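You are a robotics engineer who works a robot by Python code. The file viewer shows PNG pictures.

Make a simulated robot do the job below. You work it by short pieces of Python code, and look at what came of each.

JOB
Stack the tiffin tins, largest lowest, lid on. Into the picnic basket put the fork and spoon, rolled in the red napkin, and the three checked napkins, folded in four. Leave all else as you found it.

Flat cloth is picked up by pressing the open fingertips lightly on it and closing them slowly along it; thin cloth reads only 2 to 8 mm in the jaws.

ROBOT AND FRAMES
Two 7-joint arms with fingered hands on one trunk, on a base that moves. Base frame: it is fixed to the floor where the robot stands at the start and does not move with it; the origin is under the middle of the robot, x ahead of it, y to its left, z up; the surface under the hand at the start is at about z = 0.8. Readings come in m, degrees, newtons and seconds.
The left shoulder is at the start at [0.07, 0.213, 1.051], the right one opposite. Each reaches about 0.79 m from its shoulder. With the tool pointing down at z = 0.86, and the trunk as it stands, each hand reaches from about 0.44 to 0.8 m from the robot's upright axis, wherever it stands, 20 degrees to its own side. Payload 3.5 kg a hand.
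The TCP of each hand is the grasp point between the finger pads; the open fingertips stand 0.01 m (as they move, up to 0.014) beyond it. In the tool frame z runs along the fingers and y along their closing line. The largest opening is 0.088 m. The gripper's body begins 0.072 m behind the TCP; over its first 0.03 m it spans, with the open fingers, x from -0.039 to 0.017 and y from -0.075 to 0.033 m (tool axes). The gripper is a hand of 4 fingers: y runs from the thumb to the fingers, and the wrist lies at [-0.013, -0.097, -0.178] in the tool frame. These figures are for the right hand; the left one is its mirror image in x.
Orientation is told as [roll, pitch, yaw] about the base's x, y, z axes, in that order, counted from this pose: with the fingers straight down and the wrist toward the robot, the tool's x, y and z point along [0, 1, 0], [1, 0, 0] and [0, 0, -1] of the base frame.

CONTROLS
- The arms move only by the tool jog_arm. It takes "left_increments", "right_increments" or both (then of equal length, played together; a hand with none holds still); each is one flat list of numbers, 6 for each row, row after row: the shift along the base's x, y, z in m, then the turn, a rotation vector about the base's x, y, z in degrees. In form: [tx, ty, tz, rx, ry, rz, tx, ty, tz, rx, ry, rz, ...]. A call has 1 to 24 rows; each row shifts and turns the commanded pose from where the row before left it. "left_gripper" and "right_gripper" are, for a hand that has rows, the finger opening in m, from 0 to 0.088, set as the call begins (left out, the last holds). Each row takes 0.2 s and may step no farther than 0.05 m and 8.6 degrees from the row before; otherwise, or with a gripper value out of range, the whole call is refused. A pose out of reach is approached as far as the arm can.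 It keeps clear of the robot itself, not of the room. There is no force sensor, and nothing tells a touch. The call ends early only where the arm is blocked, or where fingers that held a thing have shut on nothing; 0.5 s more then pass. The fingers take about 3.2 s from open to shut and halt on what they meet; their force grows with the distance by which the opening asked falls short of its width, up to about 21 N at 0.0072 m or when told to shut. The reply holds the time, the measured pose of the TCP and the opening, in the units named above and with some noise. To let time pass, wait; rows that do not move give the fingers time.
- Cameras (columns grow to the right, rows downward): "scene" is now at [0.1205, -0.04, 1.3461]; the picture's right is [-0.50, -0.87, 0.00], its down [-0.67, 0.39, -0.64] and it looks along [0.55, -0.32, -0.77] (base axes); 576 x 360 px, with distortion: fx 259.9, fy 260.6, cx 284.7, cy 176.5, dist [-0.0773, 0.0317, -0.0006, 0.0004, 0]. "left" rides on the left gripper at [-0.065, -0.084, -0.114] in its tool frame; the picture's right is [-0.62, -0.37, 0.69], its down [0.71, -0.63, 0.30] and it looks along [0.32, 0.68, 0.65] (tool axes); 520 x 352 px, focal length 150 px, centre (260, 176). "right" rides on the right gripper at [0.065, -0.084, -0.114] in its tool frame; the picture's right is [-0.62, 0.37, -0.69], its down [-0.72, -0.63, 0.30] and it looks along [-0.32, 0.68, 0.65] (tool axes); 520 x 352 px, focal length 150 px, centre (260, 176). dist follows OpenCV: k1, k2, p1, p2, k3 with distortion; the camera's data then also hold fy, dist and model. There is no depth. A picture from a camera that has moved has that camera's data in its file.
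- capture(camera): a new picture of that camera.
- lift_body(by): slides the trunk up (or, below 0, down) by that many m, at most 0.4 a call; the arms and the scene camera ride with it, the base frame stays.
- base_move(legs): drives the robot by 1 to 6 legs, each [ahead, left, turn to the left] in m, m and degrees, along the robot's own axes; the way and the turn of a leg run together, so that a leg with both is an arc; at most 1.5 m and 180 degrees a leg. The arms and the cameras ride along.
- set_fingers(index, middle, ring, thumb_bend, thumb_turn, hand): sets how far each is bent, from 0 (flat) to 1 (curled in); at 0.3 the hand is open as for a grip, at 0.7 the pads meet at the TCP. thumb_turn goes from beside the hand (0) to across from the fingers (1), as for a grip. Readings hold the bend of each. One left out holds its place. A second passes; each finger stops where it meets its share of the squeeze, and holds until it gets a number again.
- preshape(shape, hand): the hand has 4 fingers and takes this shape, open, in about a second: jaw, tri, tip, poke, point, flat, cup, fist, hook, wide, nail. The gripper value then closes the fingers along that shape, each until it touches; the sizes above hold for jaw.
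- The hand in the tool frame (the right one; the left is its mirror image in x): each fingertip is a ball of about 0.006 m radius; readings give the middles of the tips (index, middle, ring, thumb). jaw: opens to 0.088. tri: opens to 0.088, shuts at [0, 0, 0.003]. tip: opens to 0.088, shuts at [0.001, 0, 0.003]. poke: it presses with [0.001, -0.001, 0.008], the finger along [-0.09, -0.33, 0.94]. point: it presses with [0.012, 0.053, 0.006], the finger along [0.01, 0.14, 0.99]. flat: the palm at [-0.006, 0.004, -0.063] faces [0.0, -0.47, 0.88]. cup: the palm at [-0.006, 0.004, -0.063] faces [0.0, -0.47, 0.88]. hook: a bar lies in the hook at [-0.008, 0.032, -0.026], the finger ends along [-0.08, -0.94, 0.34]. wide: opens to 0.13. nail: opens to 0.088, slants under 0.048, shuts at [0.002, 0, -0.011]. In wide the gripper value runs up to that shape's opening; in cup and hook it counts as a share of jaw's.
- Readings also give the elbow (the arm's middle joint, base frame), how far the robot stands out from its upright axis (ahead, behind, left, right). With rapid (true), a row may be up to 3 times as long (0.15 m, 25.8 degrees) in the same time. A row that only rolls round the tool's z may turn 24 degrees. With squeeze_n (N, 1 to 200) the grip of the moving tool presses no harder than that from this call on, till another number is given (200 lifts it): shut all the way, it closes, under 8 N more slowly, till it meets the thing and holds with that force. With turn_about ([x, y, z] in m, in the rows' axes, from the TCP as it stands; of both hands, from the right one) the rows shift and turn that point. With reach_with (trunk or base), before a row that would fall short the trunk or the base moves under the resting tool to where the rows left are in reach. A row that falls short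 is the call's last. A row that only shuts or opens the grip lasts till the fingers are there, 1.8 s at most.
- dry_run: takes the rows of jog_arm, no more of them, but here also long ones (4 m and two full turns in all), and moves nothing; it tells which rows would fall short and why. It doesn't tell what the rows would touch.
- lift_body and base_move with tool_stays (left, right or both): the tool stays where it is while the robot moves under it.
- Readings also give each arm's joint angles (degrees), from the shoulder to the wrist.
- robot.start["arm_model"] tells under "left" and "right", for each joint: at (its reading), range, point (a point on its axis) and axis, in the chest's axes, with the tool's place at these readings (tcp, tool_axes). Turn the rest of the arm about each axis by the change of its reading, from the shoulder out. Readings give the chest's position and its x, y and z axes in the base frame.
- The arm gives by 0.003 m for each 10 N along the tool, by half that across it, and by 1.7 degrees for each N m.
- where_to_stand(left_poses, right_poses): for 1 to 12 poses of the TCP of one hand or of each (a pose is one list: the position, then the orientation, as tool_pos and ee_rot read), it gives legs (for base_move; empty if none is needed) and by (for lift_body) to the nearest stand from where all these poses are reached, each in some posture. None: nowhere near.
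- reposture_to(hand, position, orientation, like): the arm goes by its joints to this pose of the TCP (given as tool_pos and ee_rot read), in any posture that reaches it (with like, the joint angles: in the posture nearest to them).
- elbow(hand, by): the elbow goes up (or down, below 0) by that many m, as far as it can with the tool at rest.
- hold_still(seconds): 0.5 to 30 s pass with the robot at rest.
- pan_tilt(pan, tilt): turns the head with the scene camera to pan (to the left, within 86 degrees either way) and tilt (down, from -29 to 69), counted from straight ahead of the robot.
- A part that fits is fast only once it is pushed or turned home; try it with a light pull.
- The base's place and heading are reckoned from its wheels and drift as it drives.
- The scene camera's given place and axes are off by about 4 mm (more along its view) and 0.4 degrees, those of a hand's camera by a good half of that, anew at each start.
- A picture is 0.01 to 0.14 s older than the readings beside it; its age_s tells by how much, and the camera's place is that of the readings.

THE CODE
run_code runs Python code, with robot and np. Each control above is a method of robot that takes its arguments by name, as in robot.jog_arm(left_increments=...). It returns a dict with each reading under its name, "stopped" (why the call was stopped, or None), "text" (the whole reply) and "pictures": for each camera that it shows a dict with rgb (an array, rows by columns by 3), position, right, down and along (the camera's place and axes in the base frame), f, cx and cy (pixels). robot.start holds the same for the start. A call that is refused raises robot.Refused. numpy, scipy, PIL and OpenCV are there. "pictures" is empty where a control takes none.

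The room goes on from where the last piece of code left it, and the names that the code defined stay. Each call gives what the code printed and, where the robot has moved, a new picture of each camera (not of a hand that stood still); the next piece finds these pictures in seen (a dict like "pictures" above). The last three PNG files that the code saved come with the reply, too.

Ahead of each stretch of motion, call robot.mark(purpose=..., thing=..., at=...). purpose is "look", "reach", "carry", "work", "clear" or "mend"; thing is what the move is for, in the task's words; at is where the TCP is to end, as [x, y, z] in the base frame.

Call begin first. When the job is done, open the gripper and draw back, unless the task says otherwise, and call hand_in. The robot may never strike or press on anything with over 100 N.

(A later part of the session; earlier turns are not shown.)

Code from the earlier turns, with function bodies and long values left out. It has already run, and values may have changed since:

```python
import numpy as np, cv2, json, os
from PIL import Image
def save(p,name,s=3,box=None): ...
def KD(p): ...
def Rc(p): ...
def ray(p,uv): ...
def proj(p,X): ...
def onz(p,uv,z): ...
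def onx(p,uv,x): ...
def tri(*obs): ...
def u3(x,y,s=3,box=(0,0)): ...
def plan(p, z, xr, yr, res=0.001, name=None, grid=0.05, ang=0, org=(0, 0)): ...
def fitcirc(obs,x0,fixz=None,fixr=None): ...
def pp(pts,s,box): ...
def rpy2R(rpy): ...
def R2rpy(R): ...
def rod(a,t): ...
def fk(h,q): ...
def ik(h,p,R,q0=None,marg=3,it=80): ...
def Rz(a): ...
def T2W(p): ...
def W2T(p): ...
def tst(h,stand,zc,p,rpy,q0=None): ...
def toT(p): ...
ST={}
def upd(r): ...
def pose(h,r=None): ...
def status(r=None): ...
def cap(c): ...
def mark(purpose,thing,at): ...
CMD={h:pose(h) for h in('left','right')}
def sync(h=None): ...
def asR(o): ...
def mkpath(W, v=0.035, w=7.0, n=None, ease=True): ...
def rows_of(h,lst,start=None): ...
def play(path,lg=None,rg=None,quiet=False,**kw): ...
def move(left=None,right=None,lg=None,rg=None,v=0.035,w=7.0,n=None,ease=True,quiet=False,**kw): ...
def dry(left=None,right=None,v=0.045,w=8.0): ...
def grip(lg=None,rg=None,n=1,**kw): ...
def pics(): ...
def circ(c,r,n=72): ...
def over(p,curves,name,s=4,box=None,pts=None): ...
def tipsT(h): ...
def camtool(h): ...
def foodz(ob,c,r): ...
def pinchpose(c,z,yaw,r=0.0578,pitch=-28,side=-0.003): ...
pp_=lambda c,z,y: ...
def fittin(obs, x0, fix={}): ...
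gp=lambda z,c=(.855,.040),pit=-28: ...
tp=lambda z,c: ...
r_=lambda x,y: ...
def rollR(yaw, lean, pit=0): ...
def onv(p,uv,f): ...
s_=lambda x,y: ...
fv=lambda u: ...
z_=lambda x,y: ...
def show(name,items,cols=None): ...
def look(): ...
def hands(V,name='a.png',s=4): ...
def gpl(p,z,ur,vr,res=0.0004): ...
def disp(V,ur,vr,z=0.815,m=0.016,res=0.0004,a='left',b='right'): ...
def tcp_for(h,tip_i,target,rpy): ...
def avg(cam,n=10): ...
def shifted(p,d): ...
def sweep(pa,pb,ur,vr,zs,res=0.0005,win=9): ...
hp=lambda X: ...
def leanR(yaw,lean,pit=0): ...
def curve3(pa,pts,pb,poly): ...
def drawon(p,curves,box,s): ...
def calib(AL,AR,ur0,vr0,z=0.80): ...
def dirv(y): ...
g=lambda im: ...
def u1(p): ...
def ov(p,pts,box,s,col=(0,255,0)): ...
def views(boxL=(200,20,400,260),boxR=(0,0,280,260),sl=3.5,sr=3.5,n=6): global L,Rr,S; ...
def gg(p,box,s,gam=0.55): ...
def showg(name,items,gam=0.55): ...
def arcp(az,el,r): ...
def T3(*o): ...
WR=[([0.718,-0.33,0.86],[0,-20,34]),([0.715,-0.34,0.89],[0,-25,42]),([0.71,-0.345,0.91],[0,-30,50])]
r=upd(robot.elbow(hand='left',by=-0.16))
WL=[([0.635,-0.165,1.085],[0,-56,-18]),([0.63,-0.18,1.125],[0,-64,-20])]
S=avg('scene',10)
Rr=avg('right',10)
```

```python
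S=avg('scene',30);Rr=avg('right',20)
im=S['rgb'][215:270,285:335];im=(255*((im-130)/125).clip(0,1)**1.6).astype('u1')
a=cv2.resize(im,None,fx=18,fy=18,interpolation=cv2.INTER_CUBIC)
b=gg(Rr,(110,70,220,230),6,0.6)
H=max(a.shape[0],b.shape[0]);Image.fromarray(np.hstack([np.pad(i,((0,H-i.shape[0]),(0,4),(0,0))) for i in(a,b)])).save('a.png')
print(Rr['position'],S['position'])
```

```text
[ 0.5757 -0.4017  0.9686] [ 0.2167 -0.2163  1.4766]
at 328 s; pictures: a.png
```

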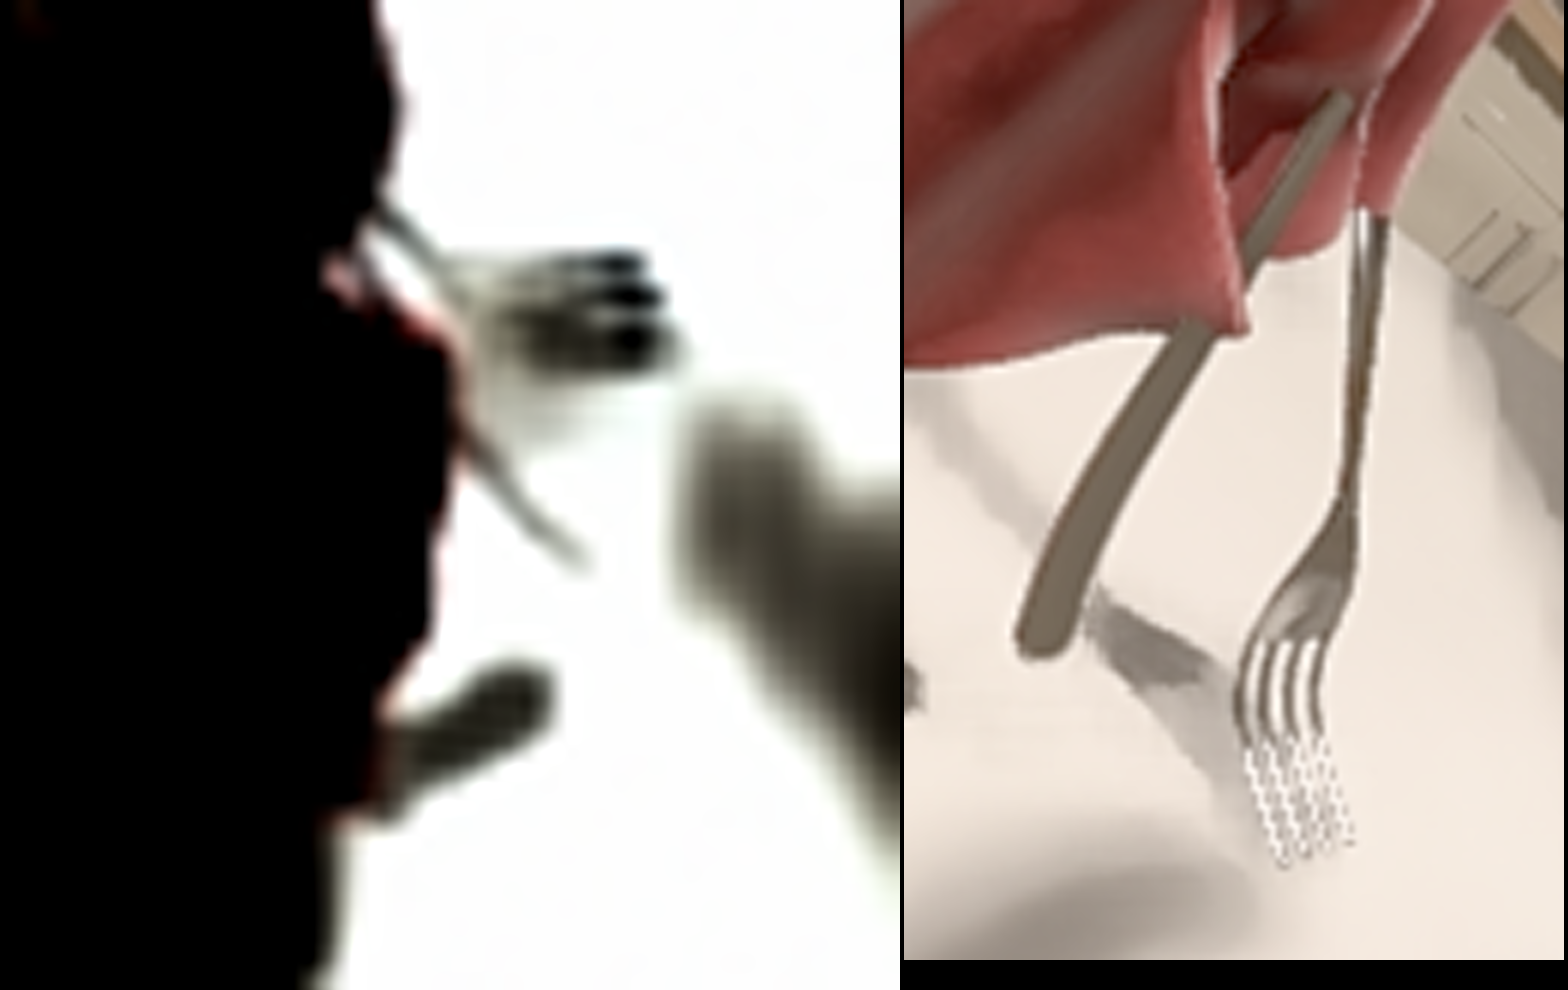

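```python
s_=lambda x,y:(285+x/18-.5,215+y/18-.5); r_=lambda x,y:(110+(x-904)/6-.5,70+y/6-.5)
print('tines',tri((S,s_(665,305)),(Rr,r_(1322,855))))
print('spoon tip',tri((S,s_(588,568)),(Rr,r_(1040,655))))
print('corner',tri((S,s_(440,330)),(Rr,r_(1245,332))))
print('fork');curve3(S,[s_(380,205),s_(410,235),s_(440,270),s_(470,300)],Rr,[r_(1372,150),r_(1372,215),r_(1350,490),r_(1310,600),r_(1285,700),r_(1322,855)])
print('spoon');curve3(S,[s_(365,270),s_(470,435),s_(520,505),s_(560,545)],Rr,[r_(1340,95),r_(1200,330),r_(1100,490),r_(1040,655)])
print('low corner',onz(S,(298.5,262),0.80) if True else 0)
```

```text
tines (array([ 0.7112, -0.2898,  0.8039]), [0.002, 0.002])
spoon tip (array([ 0.6424, -0.2734,  0.8282]), [0.0031, 0.0031])
corner (array([ 0.6428, -0.2464,  0.888 ]), [0.0024, 0.0024])
fork
(305.6111111111111, 225.88888888888889) (array([ 0.6914, -0.2377,  0.8499]), [0.0, 0.0])
(307.27777777777777, 227.55555555555554) (array([ 0.6937, -0.2433,  0.8393]), [0.0001, 0.0001])
(308.94444444444446, 229.5) (array([ 0.7011, -0.2494,  0.8201]), [0.0001, 0.0001])
(310.6111111111111, 231.16666666666666) (array([ 0.7008, -0.255 ,  0.8145]), [0.0012, 0.0012])
spoon
(304.77777777777777, 229.5) (array([ 0.6414, -0.2341,  0.8996]), [0.0001, 0.0001])
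(310.6111111111111, 238.66666666666666) (array([ 0.6422, -0.2528,  0.8573]), [0.0001, 0.0001])
(313.3888888888889, 242.55555555555554) (array([ 0.6462, -0.2624,  0.8334]), [0.0001, 0.0001])
(315.6111111111111, 244.77777777777777) (array([ 0.6461, -0.2694,  0.8251]), [0.0012, 0.0012])
low corner [ 0.5997 -0.2228  0.8   ]
at 328 s; pictures: none, as the robot has not moved
```

```python
Rf=leanR(18,-55);print(R2rpy(Rf),Rf)
neck=np.array([0.692,-0.239,0.848])
pre=neck-Rf[:,2]*0.035
dry(right=[(pre,Rf),(neck,Rf)])
Rr0=Rr
mark('mend','fork',neck)
move(right=[(pre,Rf)],rg=0.034)
S=avg('scene',10);Rr=avg('right',10)
showg('a.png',[(Rr,(100,60,340,300),4.5)],0.6);status();print(tipsT('right'))
```

```text
[55.  0. 18.] [[-0.1772  0.9511 -0.2531]
 [ 0.5455  0.309   0.7791]
 [ 0.8192  0.     -0.5736]]
every row is in reach
right fingertips at the last pose, as now bent (base frame): [[0.673, -0.345, 0.853], [0.675, -0.354, 0.841], [0.639, -0.407, 0.858], [0.6, -0.361, 0.847]]
right rows 10 at [ 0.7001 -0.2654  0.8673] [55.1 -0.1 18.2] w 0.0347 err [-0.8  0.8 -0.8] 0.2 t 331.0
t 331.0 stopped None base [ 0.0771 -0.2227] 0.0 zc 1.1695
  left [ 0.6312 -0.1813  1.1242] [ -0.1 -63.7 -19.7] w 0.0 jaw q [100.2, 34.2, 50.1, 124.8, -73.8, 56.2, -130.5] elb [0.4  0.14 1.2 ]
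  right [ 0.7001 -0.2654  0.8673] [55.1 -0.1 18.2] w 0.0347 tri q [82.6, 23.5, 50.3, 54.9, -18.2, -29.9, -18.3] elb [ 0.42 -0.53  1.12]
[[ 0.7196 -0.253   0.8715]
 [ 0.7224 -0.2604  0.8595]
 [ 0.7101 -0.3153  0.8773]
 [ 0.6762 -0.2714  0.8659]]
at 331 s; pictures: scene, right, a.png
```

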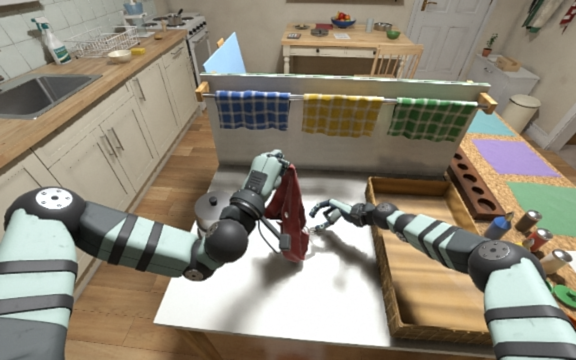

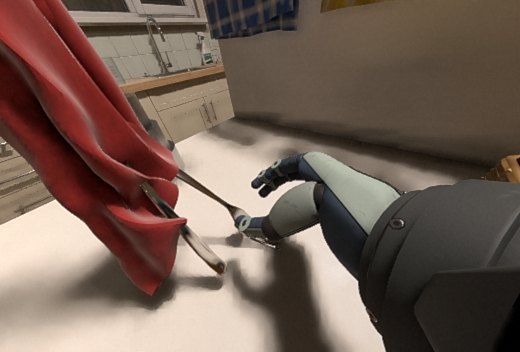

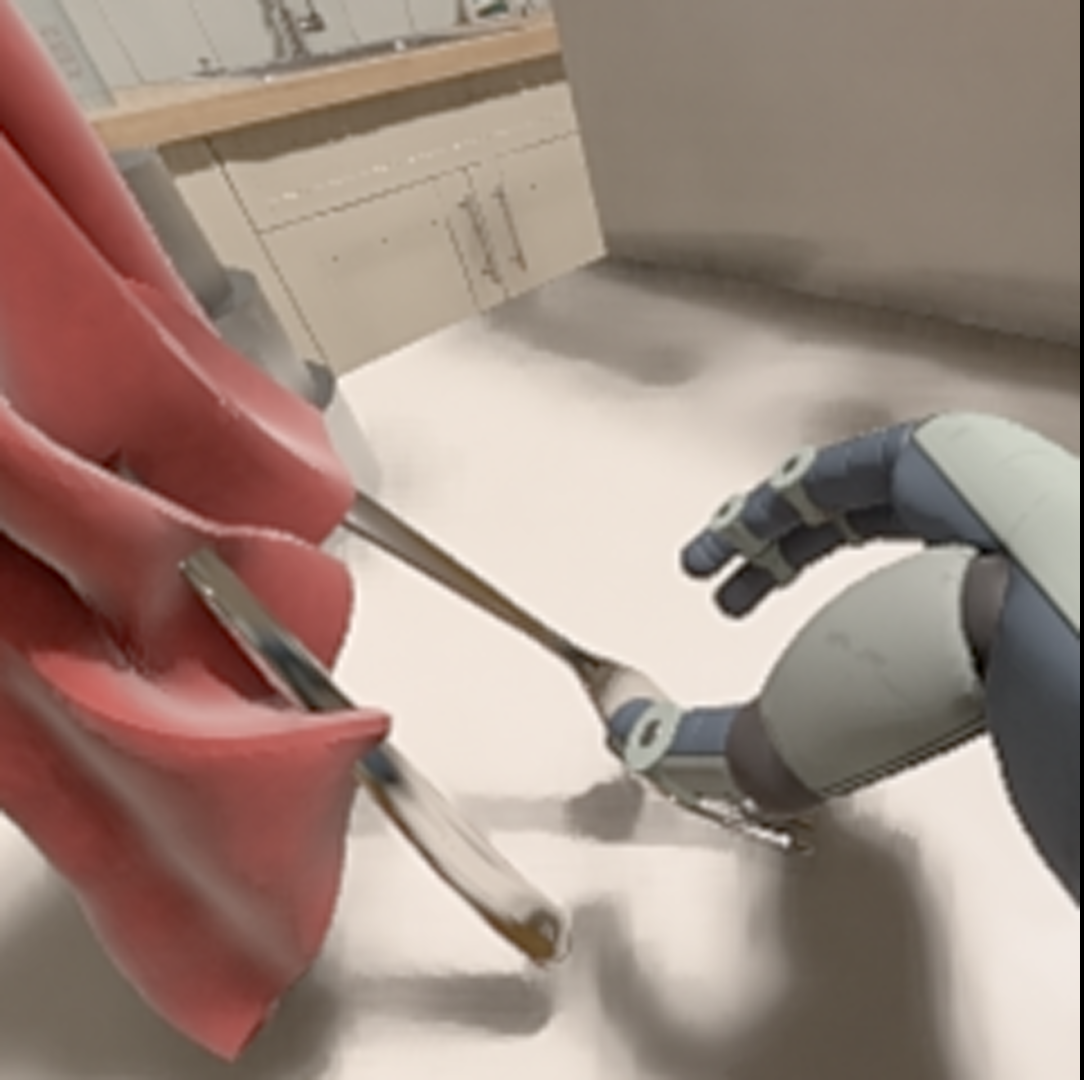

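```python
q_=lambda x,y:(100+x/4.5-.5,60+y/4.5-.5)
poly=[r_(1375,100),r_(1372,215),r_(1350,490),r_(1310,600)]
curve3(Rr,[q_(352,510),q_(420,553),q_(500,606),q_(570,652),q_(620,690)],Rr0,poly)
print('neck pt',tri((Rr,q_(580,660)),(Rr0,r_(1348,500))))
print('spoon tip',tri((Rr,q_(555,950)),(Rr0,r_(1040,655))))
print('spoon entry',tri((Rr,q_(195,560)),(Rr0,r_(1342,95))))
print('corner',tri((Rr,q_(388,720)),(Rr0,r_(1247,330))))
curve3(Rr,[q_(250,630),q_(320,700),q_(385,775),q_(450,860),q_(500,905)],Rr0,[r_(1340,95),r_(1200,330),r_(1140,420),r_(1100,490),r_(1065,570),r_(1040,655)])
```

```text
(177.72222222222223, 172.83333333333331) (array([ 0.6666, -0.2035,  0.9048]), [0.0, 0.0])
(192.83333333333331, 182.38888888888889) (array([ 0.6723, -0.2132,  0.8926]), [0.0003, 0.0003])
(210.61111111111111, 194.16666666666666) (array([ 0.6778, -0.2281,  0.8795]), [0.0003, 0.0003])
(226.16666666666669, 204.38888888888889) (array([ 0.6845, -0.2397,  0.8644]), [0.0001, 0.0001])
(237.27777777777777, 212.83333333333334) (array([ 0.6917, -0.2433,  0.8441]), [0.0, 0.0])
neck pt (array([ 0.6834, -0.2438,  0.8654]), [0.0007, 0.0007])
spoon tip (array([ 0.6435, -0.2728,  0.8312]), [0.0016, 0.0016])
spoon entry (array([ 0.6382, -0.2308,  0.927 ]), [0.0006, 0.0006])
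corner (array([ 0.6452, -0.2455,  0.8895]), [0.0001, 0.0001])
(155.05555555555554, 199.5) (array([ 0.6381, -0.236 ,  0.9144]), [0.0, 0.0])
(170.61111111111111, 215.05555555555554) (array([ 0.6394, -0.2405,  0.8981]), [0.0002, 0.0002])
(185.05555555555554, 231.72222222222223) (array([ 0.6393, -0.249 ,  0.8827]), [0.0001, 0.0001])
(199.5, 250.61111111111111) (array([ 0.6386, -0.2594,  0.8646]), [0.0, 0.0])
(210.61111111111111, 260.6111111111111) (array([ 0.64  , -0.2657,  0.8508]), [0.0, 0.0])
at 331 s; pictures: none, as the robot has not moved
```

```python
def plane(p,a,b):
    o,d1=ray(p,a);_,d2=ray(p,b);n=np.cross(d1,d2);n/=np.linalg.norm(n);return n,n@o
Pl=[plane(S,s_(380,205),s_(440,270)),plane(Rr0,r_(1372,215),r_(1350,490)),plane(Rr,q_(352,510),q_(570,652))]
for n,d in Pl: print(n,d)
for z in(0.84,0.85,0.865,0.88,0.90):
    out=[]
    for I in((0,1),(0,2),(1,2),(0,1,2)):
        A=np.array([Pl[i][0][:2] for i in I]);b=np.array([Pl[i][1]-Pl[i][0][2]*z for i in I]);out.append(np.linalg.lstsq(A,b,rcond=None)[0])
    print(z,out)
print('neck3',tri((Rr,q_(580,660)),(Rr0,r_(1348,500)),(S,s_(440,270))))
print('tine3',tri((Rr,q_(805,850)),(Rr0,r_(1284,866)),(S,s_(680,350))))
```

```text
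[-0.567   0.6881 -0.4529] -0.9403302600499334
[-0.8142  0.1975 -0.5459] -1.0768966694661721
[-0.924  -0.0295 -0.3813] -0.954924556454541
0.84 [array([ 0.7024, -0.235 ]), array([ 0.6945, -0.2415]), array([ 0.6953, -0.2643]), array([ 0.6969, -0.241 ])]
0.85 [array([ 0.696 , -0.2337]), array([ 0.6903, -0.2384]), array([ 0.6908, -0.255 ]), array([ 0.6921, -0.238 ])]
0.865 [array([ 0.6864, -0.2317]), array([ 0.684 , -0.2337]), array([ 0.6842, -0.2409]), array([ 0.6847, -0.2336])]
0.88 [array([ 0.6769, -0.2297]), array([ 0.6776, -0.2291]), array([ 0.6776, -0.2268]), array([ 0.6774, -0.2291])]
0.9 [array([ 0.6641, -0.2271]), array([ 0.6692, -0.2229]), array([ 0.6687, -0.208 ]), array([ 0.6676, -0.2232])]
neck3 (array([ 0.6787, -0.2464,  0.8647]), [0.0051, 0.0036, 0.0086])
tine3 (array([ 0.702 , -0.2928,  0.8027]), [0.001, 0.0023, 0.0016])
at 331 s; pictures: none, as the robot has not moved
```

```python
Rf=leanR(22,-49)
neck=np.array([0.681,-0.234,0.872])+Rf[:,2]*0.002
mid=neck-Rf[:,2]*0.016
mark('mend','fork',neck)
move(right=[(mid,Rf),(neck,Rf)],rg=0.026,n=5)
Rr1=Rr;Rr=avg('right',8)
showg('a.png',[(Rr,(140,100,340,300),5)],0.6);print(tipsT('right'))
```

```text
right rows 5 at [ 0.6801 -0.2323  0.8711] [49.1  0.  22.2] w 0.0234 err [-0.3  0.3  0.4] 0.2 t 332.9
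[[ 0.6951 -0.2181  0.8745]
 [ 0.6986 -0.2276  0.8641]
 [ 0.6928 -0.2792  0.8851]
 [ 0.6618 -0.2378  0.8678]]
at 333 s; pictures: scene, right, a.png
```

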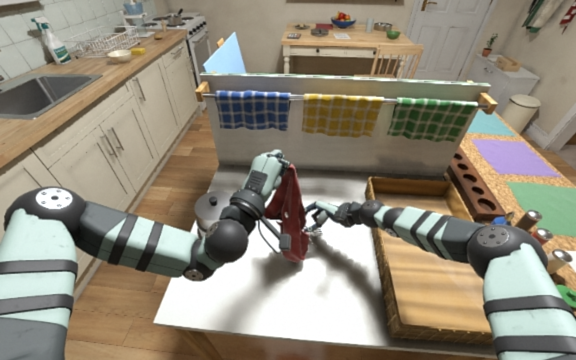

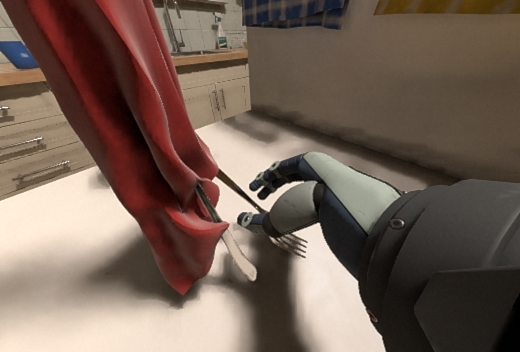

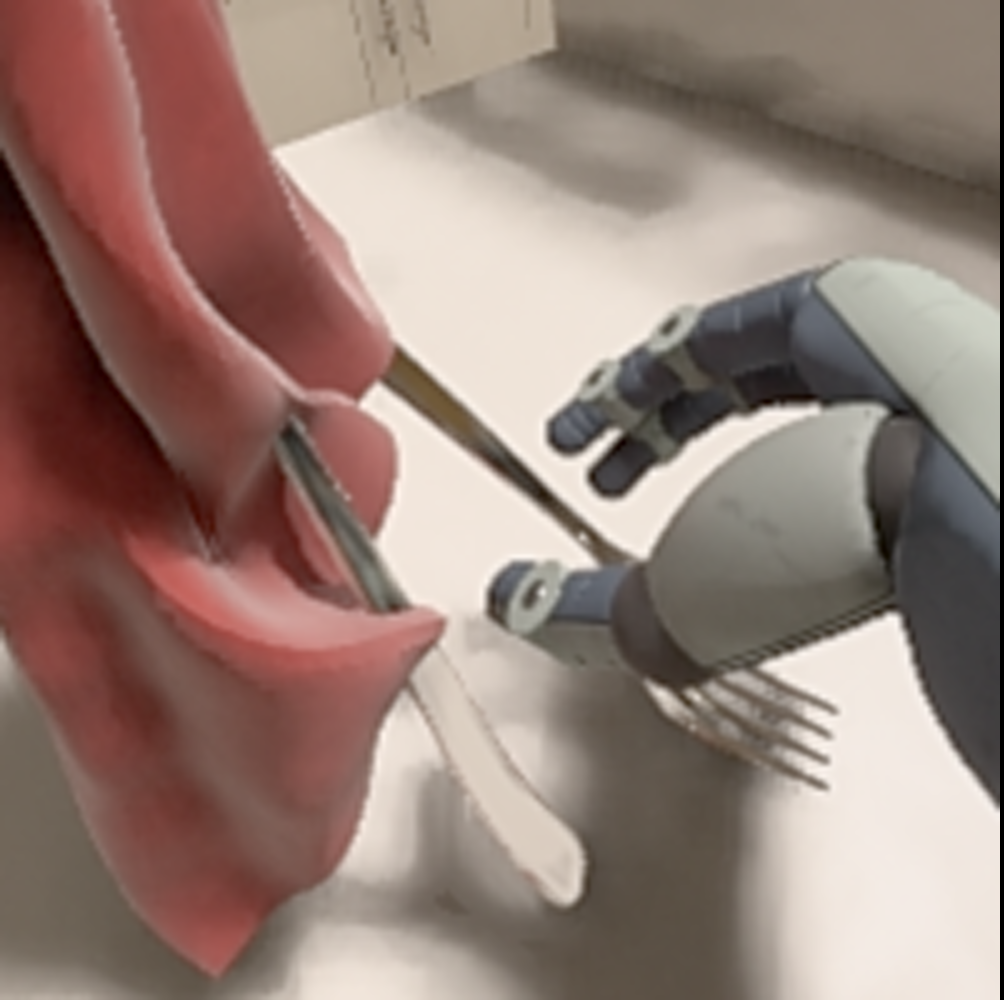

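```python
w_=lambda x,y:(140+x/5-.5,100+y/5-.5)
Pl.append(plane(Rr,w_(390,365),w_(590,538)));print(Pl[-1])
print('neck pt',tri((Rr1,q_(580,660)),(Rr0,r_(1348,500)),(Rr,w_(612,556))))
print('tine near',tri((Rr1,q_(805,850)),(Rr0,r_(1284,866)),(Rr,w_(828,787))))
pc,Rc_=pose('right')
for z in(0.855,0.865,0.872,0.88,0.90):
    out=[]
    for I in((1,2,3),(0,1,2,3)):
        A=np.array([Pl[i][0][:2] for i in I]);b=np.array([Pl[i][1]-Pl[i][0][2]*z for i in I]);X=np.r_[np.linalg.lstsq(A,b,rcond=None)[0],z];out.append((X-pc)@Rc_)
    print(z,out)
```

```text
(array([-0.9018,  0.0379, -0.4305]), np.float64(-0.9977856019250496))
neck pt (array([ 0.6844, -0.2416,  0.8637]), [0.0012, 0.0006, 0.0006])
tine near (array([ 0.7003, -0.2949,  0.8075]), [0.0008, 0.0009, 0.0004])
0.855 [array([-0.0255,  0.0005, -0.0048]), array([-0.0172,  0.0066,  0.0047])]
0.865 [array([-0.0111,  0.    , -0.0035]), array([-0.0066,  0.0033,  0.0017])]
0.872 [array([-0.0011, -0.0003, -0.0026]), array([ 0.0008,  0.001 , -0.0005])]
0.88 [array([ 0.0104, -0.0008, -0.0016]), array([ 0.0093, -0.0016, -0.0029])]
0.9 [array([ 0.0392, -0.0018,  0.0011]), array([ 0.0305, -0.0082, -0.009 ])]
at 333 s; pictures: none, as the robot has not moved
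```

```python
mark('mend','fork',CMD['right'][0])
grip(rg=0.0,squeeze_n=15)
print(ST['right_fingertips'])
WL=[([0.615,-0.135,1.155],[0,-64,-20])]
dry(left=WL)
mark('mend','red napkin',WL[-1][0])
move(left=WL,n=7,squeeze_n=15)
S=avg('scene',6);Rr=avg('right',8)
showg('a.png',[(S,(240,120,360,280),6),(Rr,(60,20,340,320),3.3)],0.6);status()
```

```text
right rows 1 at [ 0.68   -0.2324  0.871 ] [49.1  0.  22.2] w 0.0003 err [-0.4  0.2  0.3] 0.2 t 334.8
[[0.0064, 0.0029, 0.0031], [-0.0081, 0.0028, 0.0013], [-0.0207, -0.0071, -0.0505], [0.0, 0.0, -0.0002]]
every row is in reach
left fingertips at the last pose, as now bent (base frame): [[0.584, -0.25, 1.156], [0.592, -0.238, 1.157], [0.593, -0.223, 1.153], [0.584, -0.243, 1.147]]
STOPPED stopped in row 7 (right hand): the held thing left the tool; the commanded pose is now the measured one
clock: 336.5
left_tool_pos: [0.5821, -0.2453, 1.1521]
left_ee_rot: [-0.5, -63.7, -29.6]
left_width: 0.0
left_shape: jaw
left_bend: [0.67, 0.7, 0.72, 0.32, 1.0]
left_fingertips: [[-0.0041, 0.0058, 0.0039], [0.0106, 0.0051, 0.0039], [0.0231, -0.0021, -0.0002], [0.0012, -0.0062, 0.0037]]
left_joint angles: [109.3, 45.6, 46.7, 132.5, -63.2, 54.0, -121.6]
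left_elbow: [0.39, 0.1179, 1.2241]
right_tool_pos: [0.628, -0.3486, 0.8712]
right_ee_rot: [49.1, 0.0, 12.0]
right_width: 0.0
right_shape: tri
right_bend: [0.71, 0.71, 1.0, 0.74, 1.0]
right_fingertips: [[0.0079, 0.0008, 0.0033], [-0.0078, 0.0031, 0
left rows 7 at [ 0.6163 -0.1383  1.1521] [ -0.5 -63.7 -19.4] w 0.0 err [0. 0. 0.] 0.0 t 336.5
t 336.5 stopped stopped in row 7 (right hand): the held thing left the tool; the commanded pose is now the measured one base [ 0.0771 -0.2227] 0.0 zc 1.1696
  left [ 0.6163 -0.1383  1.1521] [ -0.5 -63.7 -19.4] w 0.0 jaw q [109.3, 45.6, 46.7, 132.5, -63.2, 54.0, -121.6] elb [0.36 0.19 1.22]
  right [ 0.6798 -0.2319  0.8712] [49.1  0.  22.2] w 0.0 tri q [88.9, 20.8, 45.7, 63.3, -14.6, -23.8, -21.1] elb [ 0.43 -0.52  1.14]
at 337 s; pictures: scene, right, left, a.png
```

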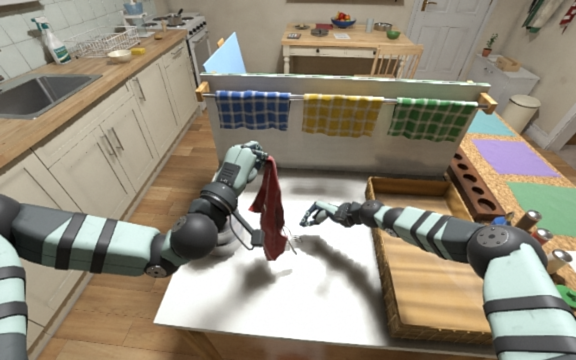

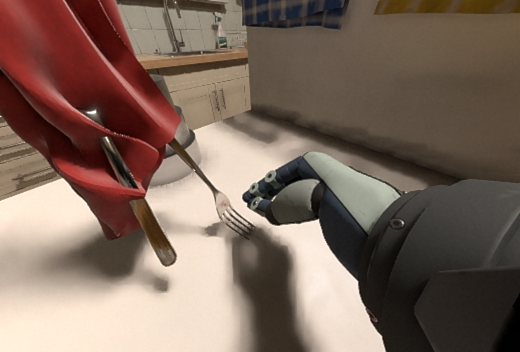

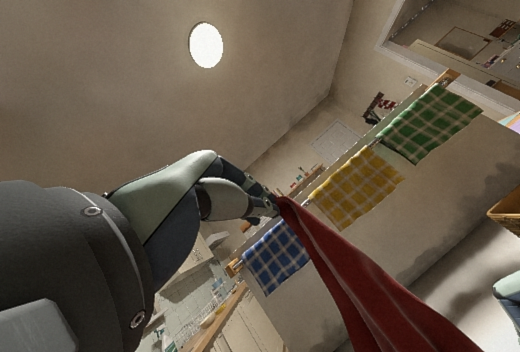

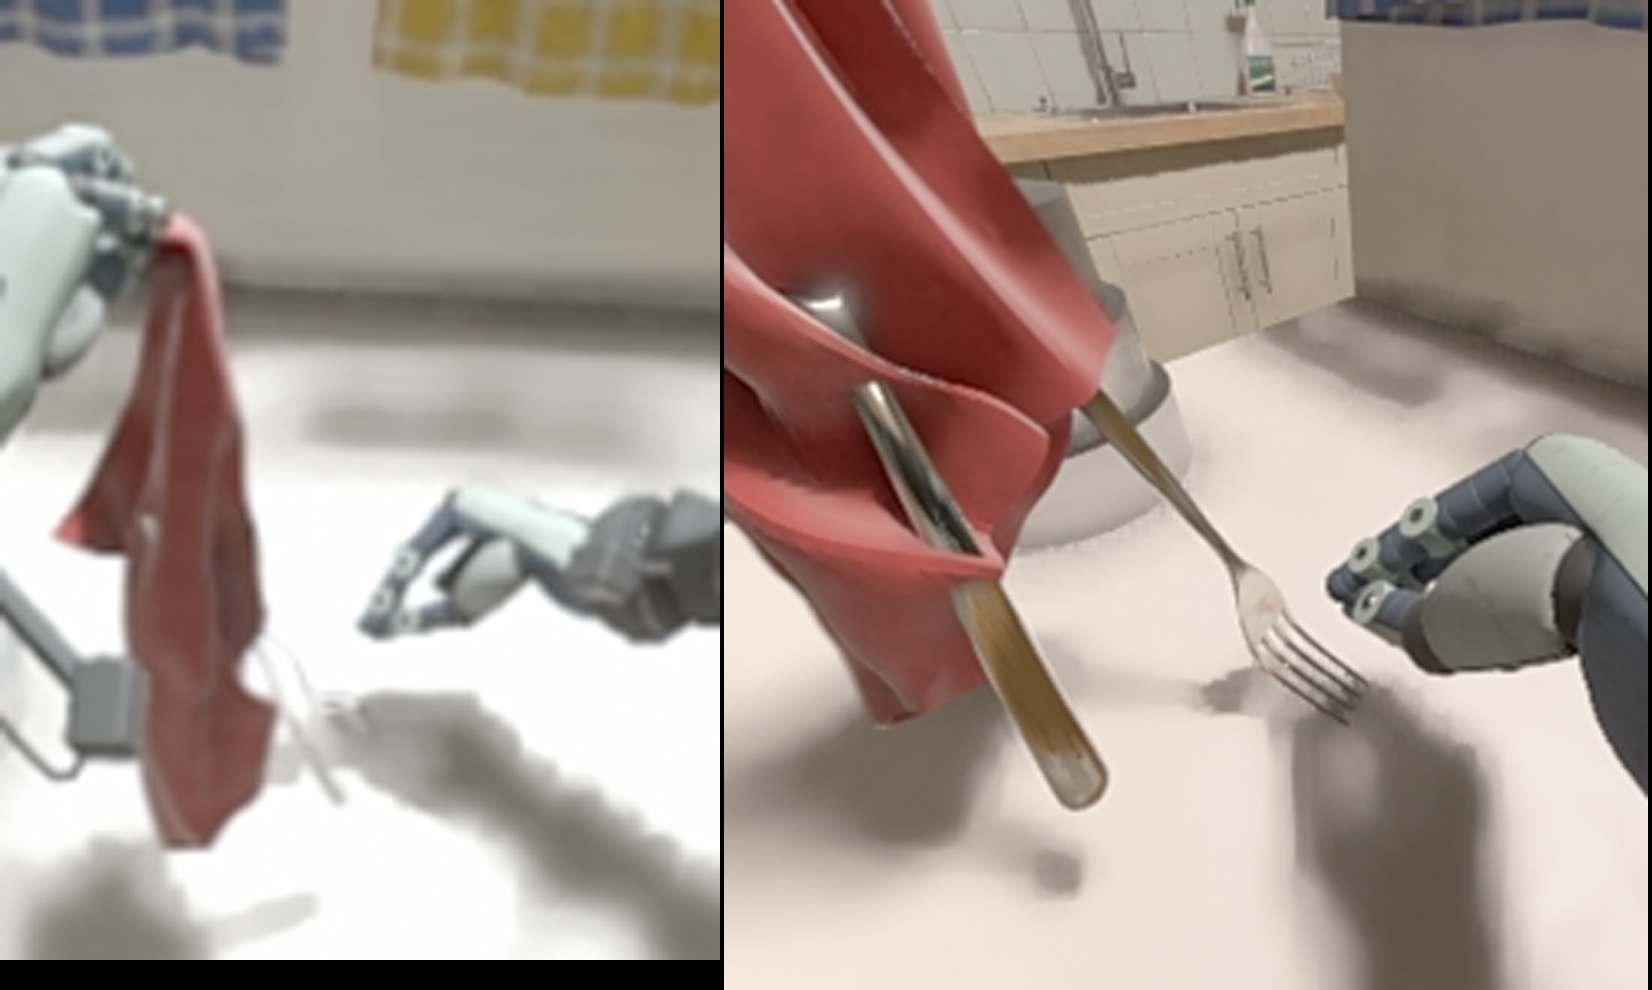

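```python
S=avg('scene',30);Rr=avg('right',20)
im=S['rgb'][212:267,268:318];im=(255*((im-130)/125).clip(0,1)**1.6).astype('u1')
a=cv2.resize(im,None,fx=18,fy=18,interpolation=cv2.INTER_CUBIC)
b=gg(Rr,(80,100,270,275),5.5,0.6)
H=max(a.shape[0],b.shape[0]);Image.fromarray(np.hstack([np.pad(i,((0,H-i.shape[0]),(0,4),(0,0))) for i in(a,b)])).save('a.png')
print(ST['right_fingertips'])
```

```text
[[0.0079, 0.0008, 0.0033], [-0.0078, 0.0031, 0.0025], [-0.0207, -0.0031, -0.0559], [-0.0006, 0.0011, -0.0009]]
at 339 s; pictures: a.png
```

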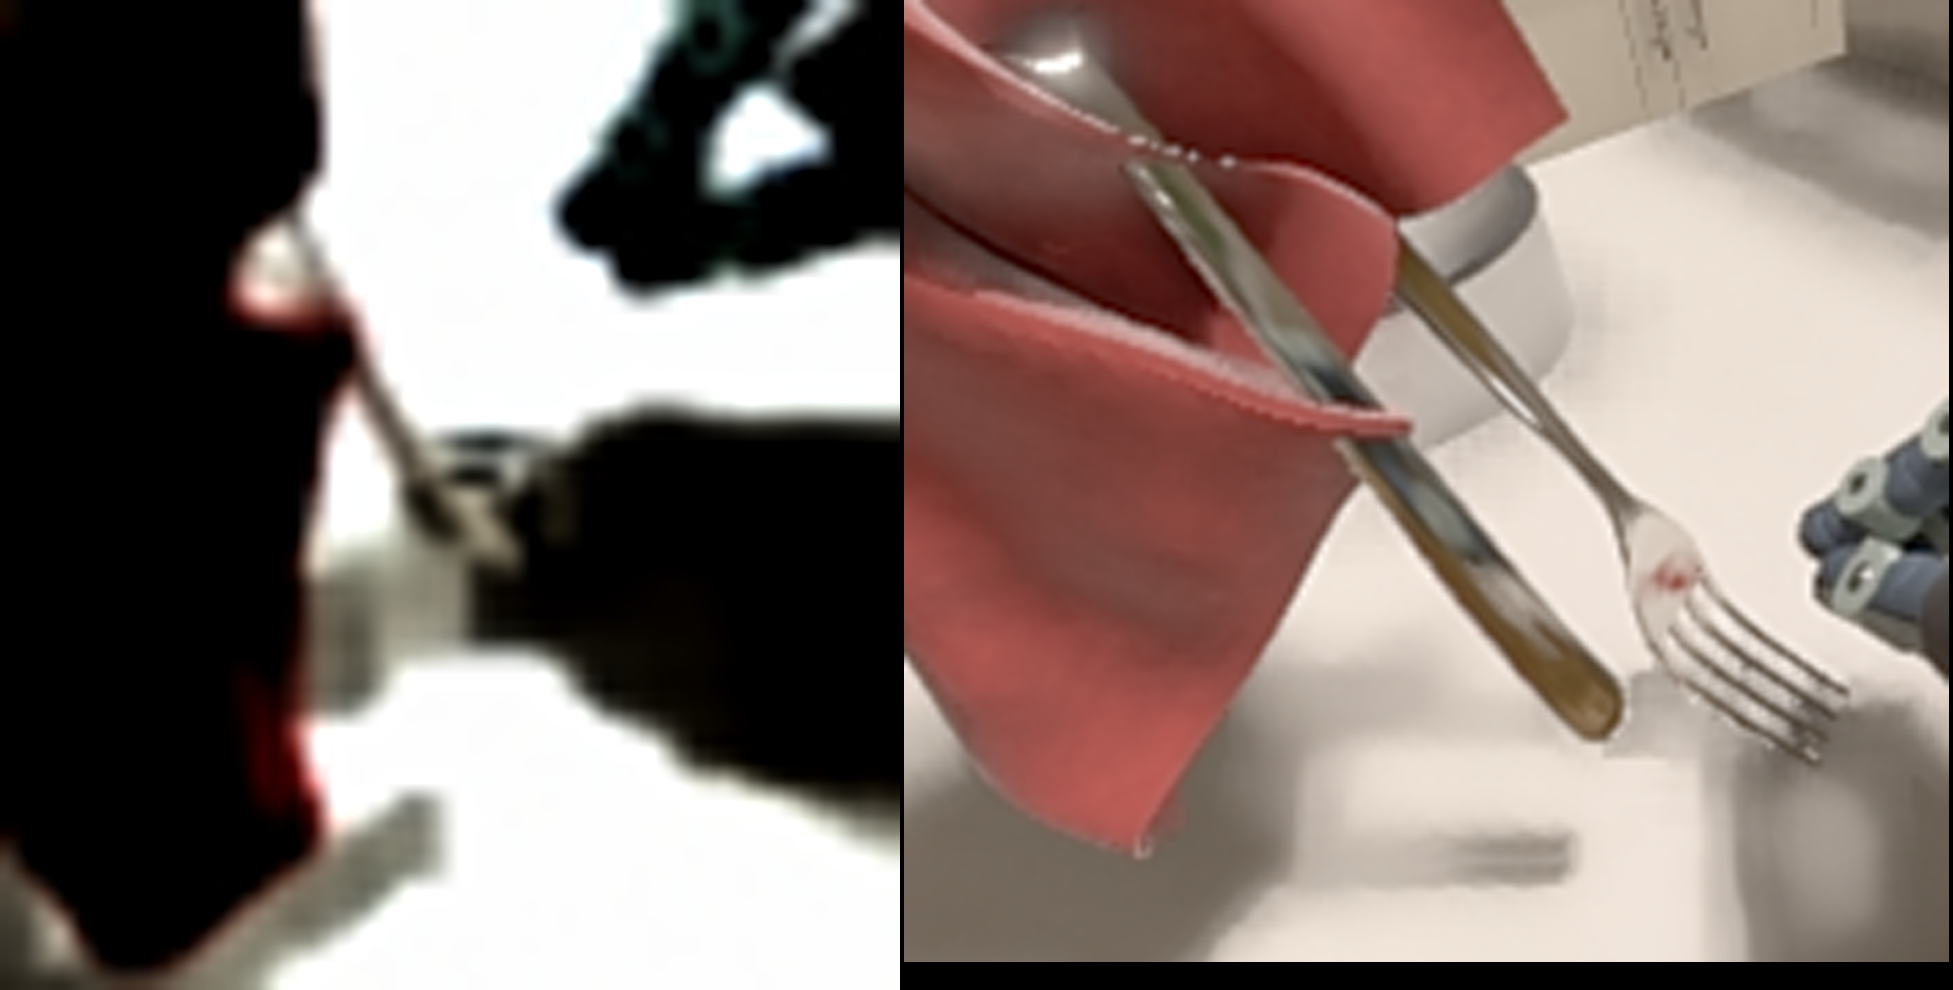

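```python
s_=lambda x,y:(268+x/18-.5,212+y/18-.5); r_=lambda x,y:(80+(x-904)/5.5-.5,100+y/5.5-.5)
print('far tine',tri((S,s_(555,440)),(Rr,r_(1850,693))), onz(Rr,r_(1850,693),0.804), onz(Rr,r_(1820,762),0.804))
print('spoon tip',tri((S,s_(520,560)),(Rr,r_(1610,735))))
print('corner',tri((S,s_(355,335)),(Rr,r_(1410,428))))
tn=(onz(Rr,r_(1850,693),0.804)+onz(Rr,r_(1820,762),0.804))/2
o,d=ray(Rr,r_(1628,512))
for t_ in np.arange(0.12,0.23,0.01):
    X=o+d*t_;print(X,round(np.linalg.norm(X-tn),3),(proj(S,X)[0]+.5-[268,212])*18)
```

```text
far tine (array([ 0.6869, -0.2176,  0.8023]), [0.0002, 0.0002]) [ 0.6861 -0.2185  0.804 ] [ 0.6689 -0.2262  0.804 ]
spoon tip (array([ 0.6329, -0.2124,  0.8484]), [0.0009, 0.0009])
corner (array([ 0.6309, -0.1861,  0.9097]), [0.0023, 0.0023])
[ 0.6463 -0.224   0.9104] 0.111 [611.8169 249.498 ]
[ 0.6486 -0.2174  0.9033] 0.104 [566.3498 262.8117]
[ 0.6509 -0.2108  0.8962] 0.097 [521.7658 275.8517]
[ 0.6533 -0.2041  0.8891] 0.09 [478.0411 288.626 ]
[ 0.6556 -0.1975  0.882 ] 0.085 [435.1531 301.142 ]
[ 0.6579 -0.1909  0.8749] 0.08 [393.0796 313.407 ]
[ 0.6603 -0.1842  0.8678] 0.076 [351.7994 325.4278]
[ 0.6626 -0.1776  0.8607] 0.074 [311.2916 337.2115]
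[ 0.665  -0.1709  0.8536] 0.073 [271.5363 348.7643]
[ 0.6673 -0.1643  0.8465] 0.073 [232.5141 360.0927]
[ 0.6696 -0.1577  0.8394] 0.074 [194.2062 371.2028]
[ 0.672  -0.151   0.8323] 0.077 [156.5942 382.1005]
at 339 s; pictures: none, as the robot has not moved
```

```python
L=avg('left',10)
showg('a.png',[(S,(225,140,315,275),7.5),(Rr,(0,0,270,290),3.6)],0.6)
showg('b.png',[(L,(240,160,520,352),4)],0.6)
```

```text
at 339 s; pictures: a.png, b.png
```

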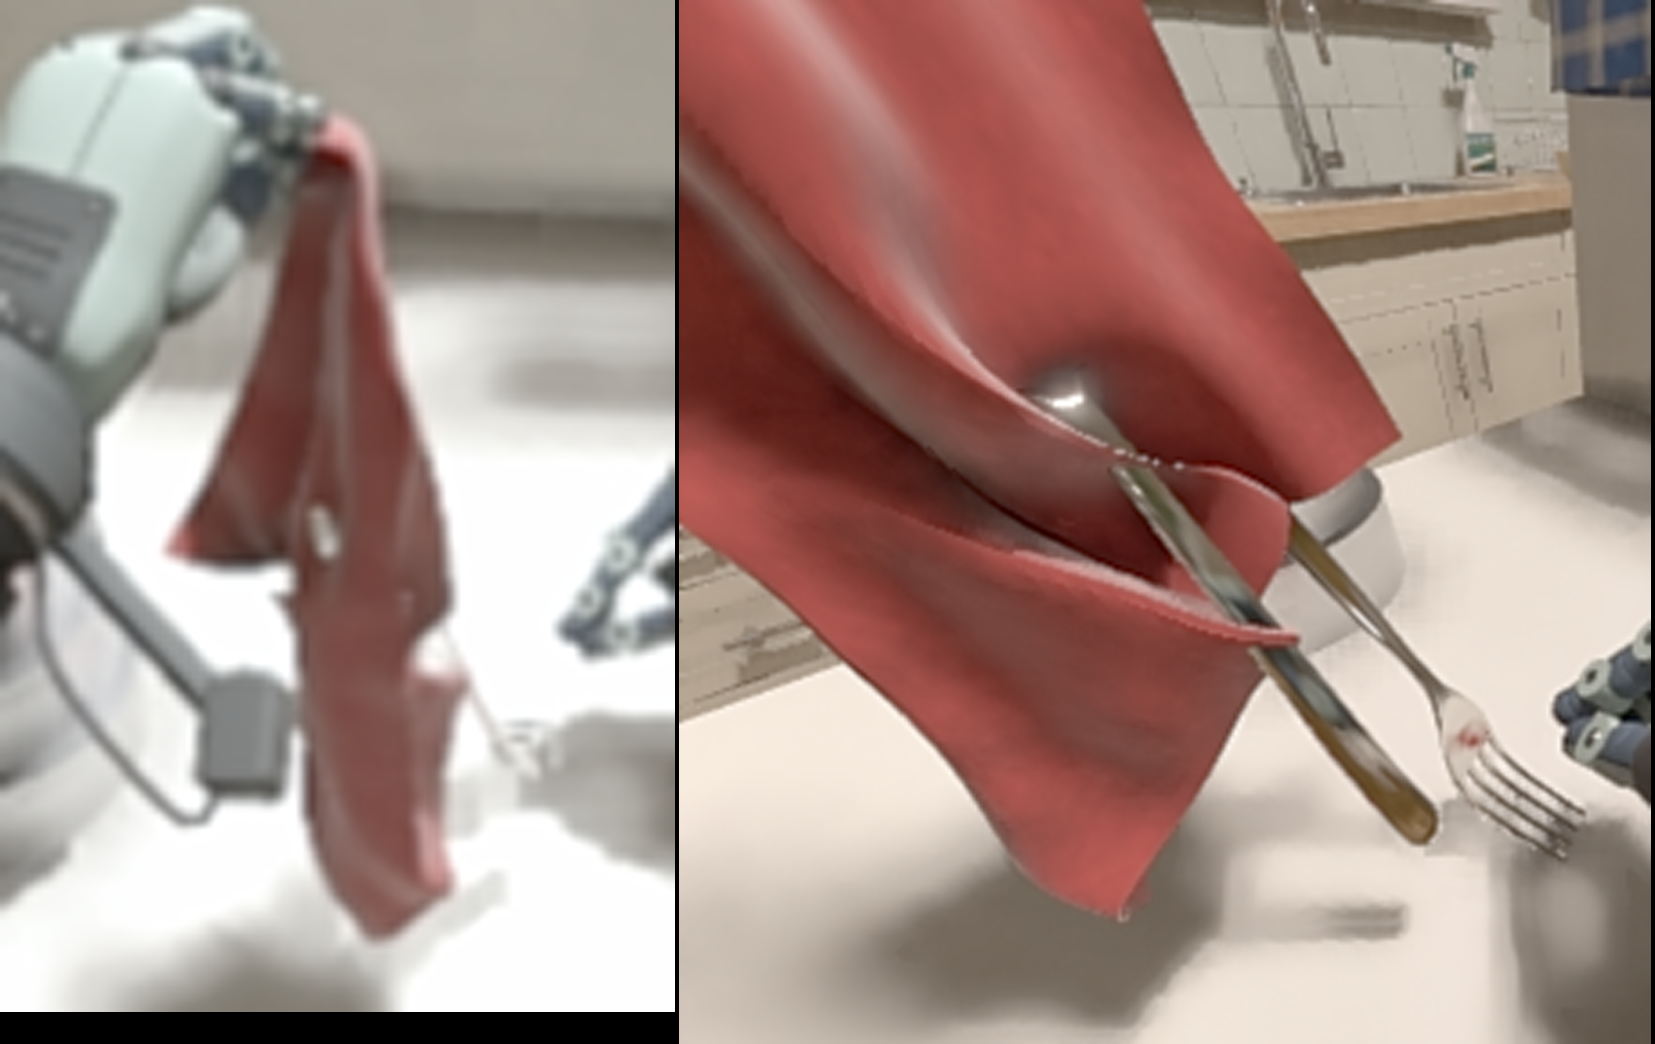

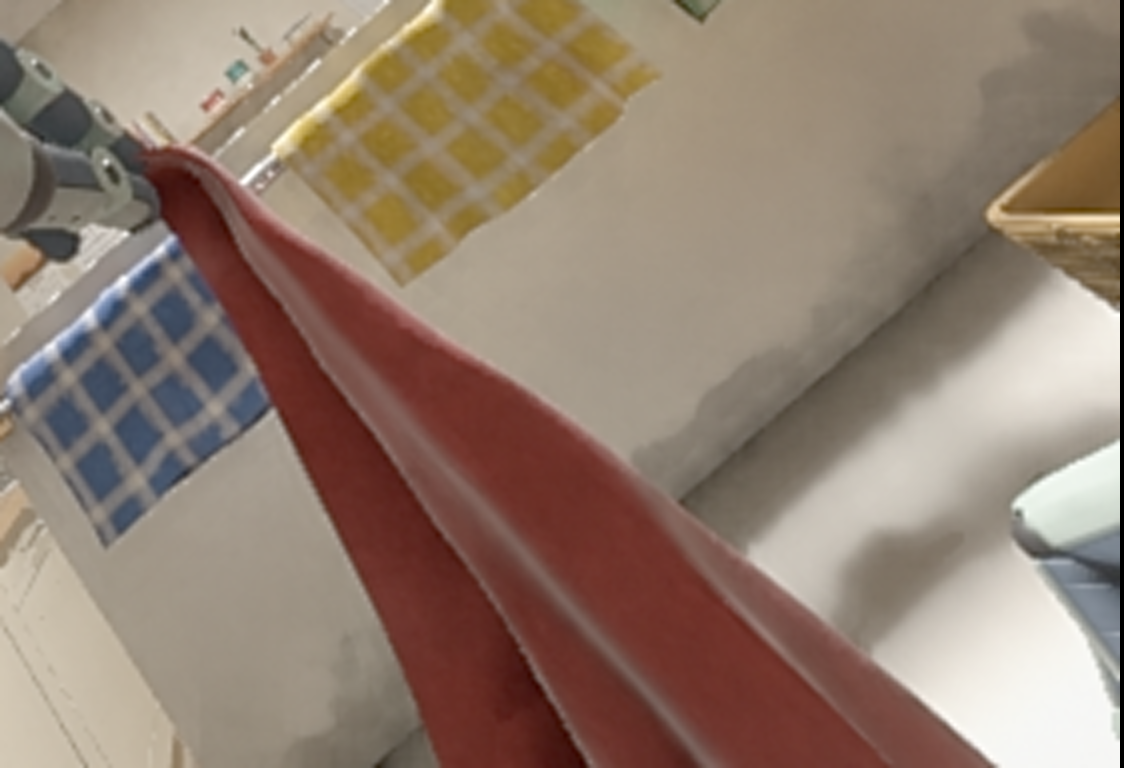

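```python
WL=[([0.64,-0.142,1.135],[0,-62,-20]),([0.675,-0.15,1.088],[0,-58,-20])]
Ra=leanR(12,-22)
WR=[([0.695,-0.285,0.872],leanR(17,-38)),([0.705,-0.305,0.86],Ra)]
dry(left=WL,right=WR)
mark('mend','fork',WR[-1][0])
move(left=WL,right=WR,n=10)
S=avg('scene',10);Rr=avg('right',10)
showg('a.png',[(S,(250,150,350,270),8),(Rr,(40,0,320,300),3.4)],0.7);status()
```

```text
every row is in reach
left fingertips at the last pose, as now bent (base frame): [[0.641, -0.274, 1.09], [0.648, -0.262, 1.09], [0.649, -0.247, 1.086], [0.639, -0.267, 1.081]]
right fingertips at the last pose, as now bent (base frame): [[0.641, -0.415, 0.86], [0.644, -0.43, 0.856], [0.636, -0.463, 0.9], [0.637, -0.424, 0.859]]
left rows 10 at [ 0.6748 -0.1505  1.0874] [ -0.2 -58.2 -19.8] w 0.0 err [-0.2 -0.5 -0.6] 0.2 t 341.4
right rows 10 at [ 0.7048 -0.3045  0.8605] [22.   0.1 12.1] w 0.0 err [-0.2  0.5  0.5] 0.1 t 341.4
t 341.4 stopped None base [ 0.0771 -0.2227] 0.0 zc 1.1696
  left [ 0.6748 -0.1505  1.0874] [ -0.2 -58.2 -19.8] w 0.0 jaw q [106.3, 39.1, 45.0, 116.9, -48.9, 50.8, -101.7] elb [0.39 0.16 1.22]
  right [ 0.7048 -0.3045  0.8605] [22.   0.1 12.1] w 0.0 tri q [104.1, 18.3, 33.6, 76.2, 2.8, -3.2, -23.4] elb [ 0.43 -0.51  1.22]
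at 342 s; pictures: scene, right, left, a.png
```

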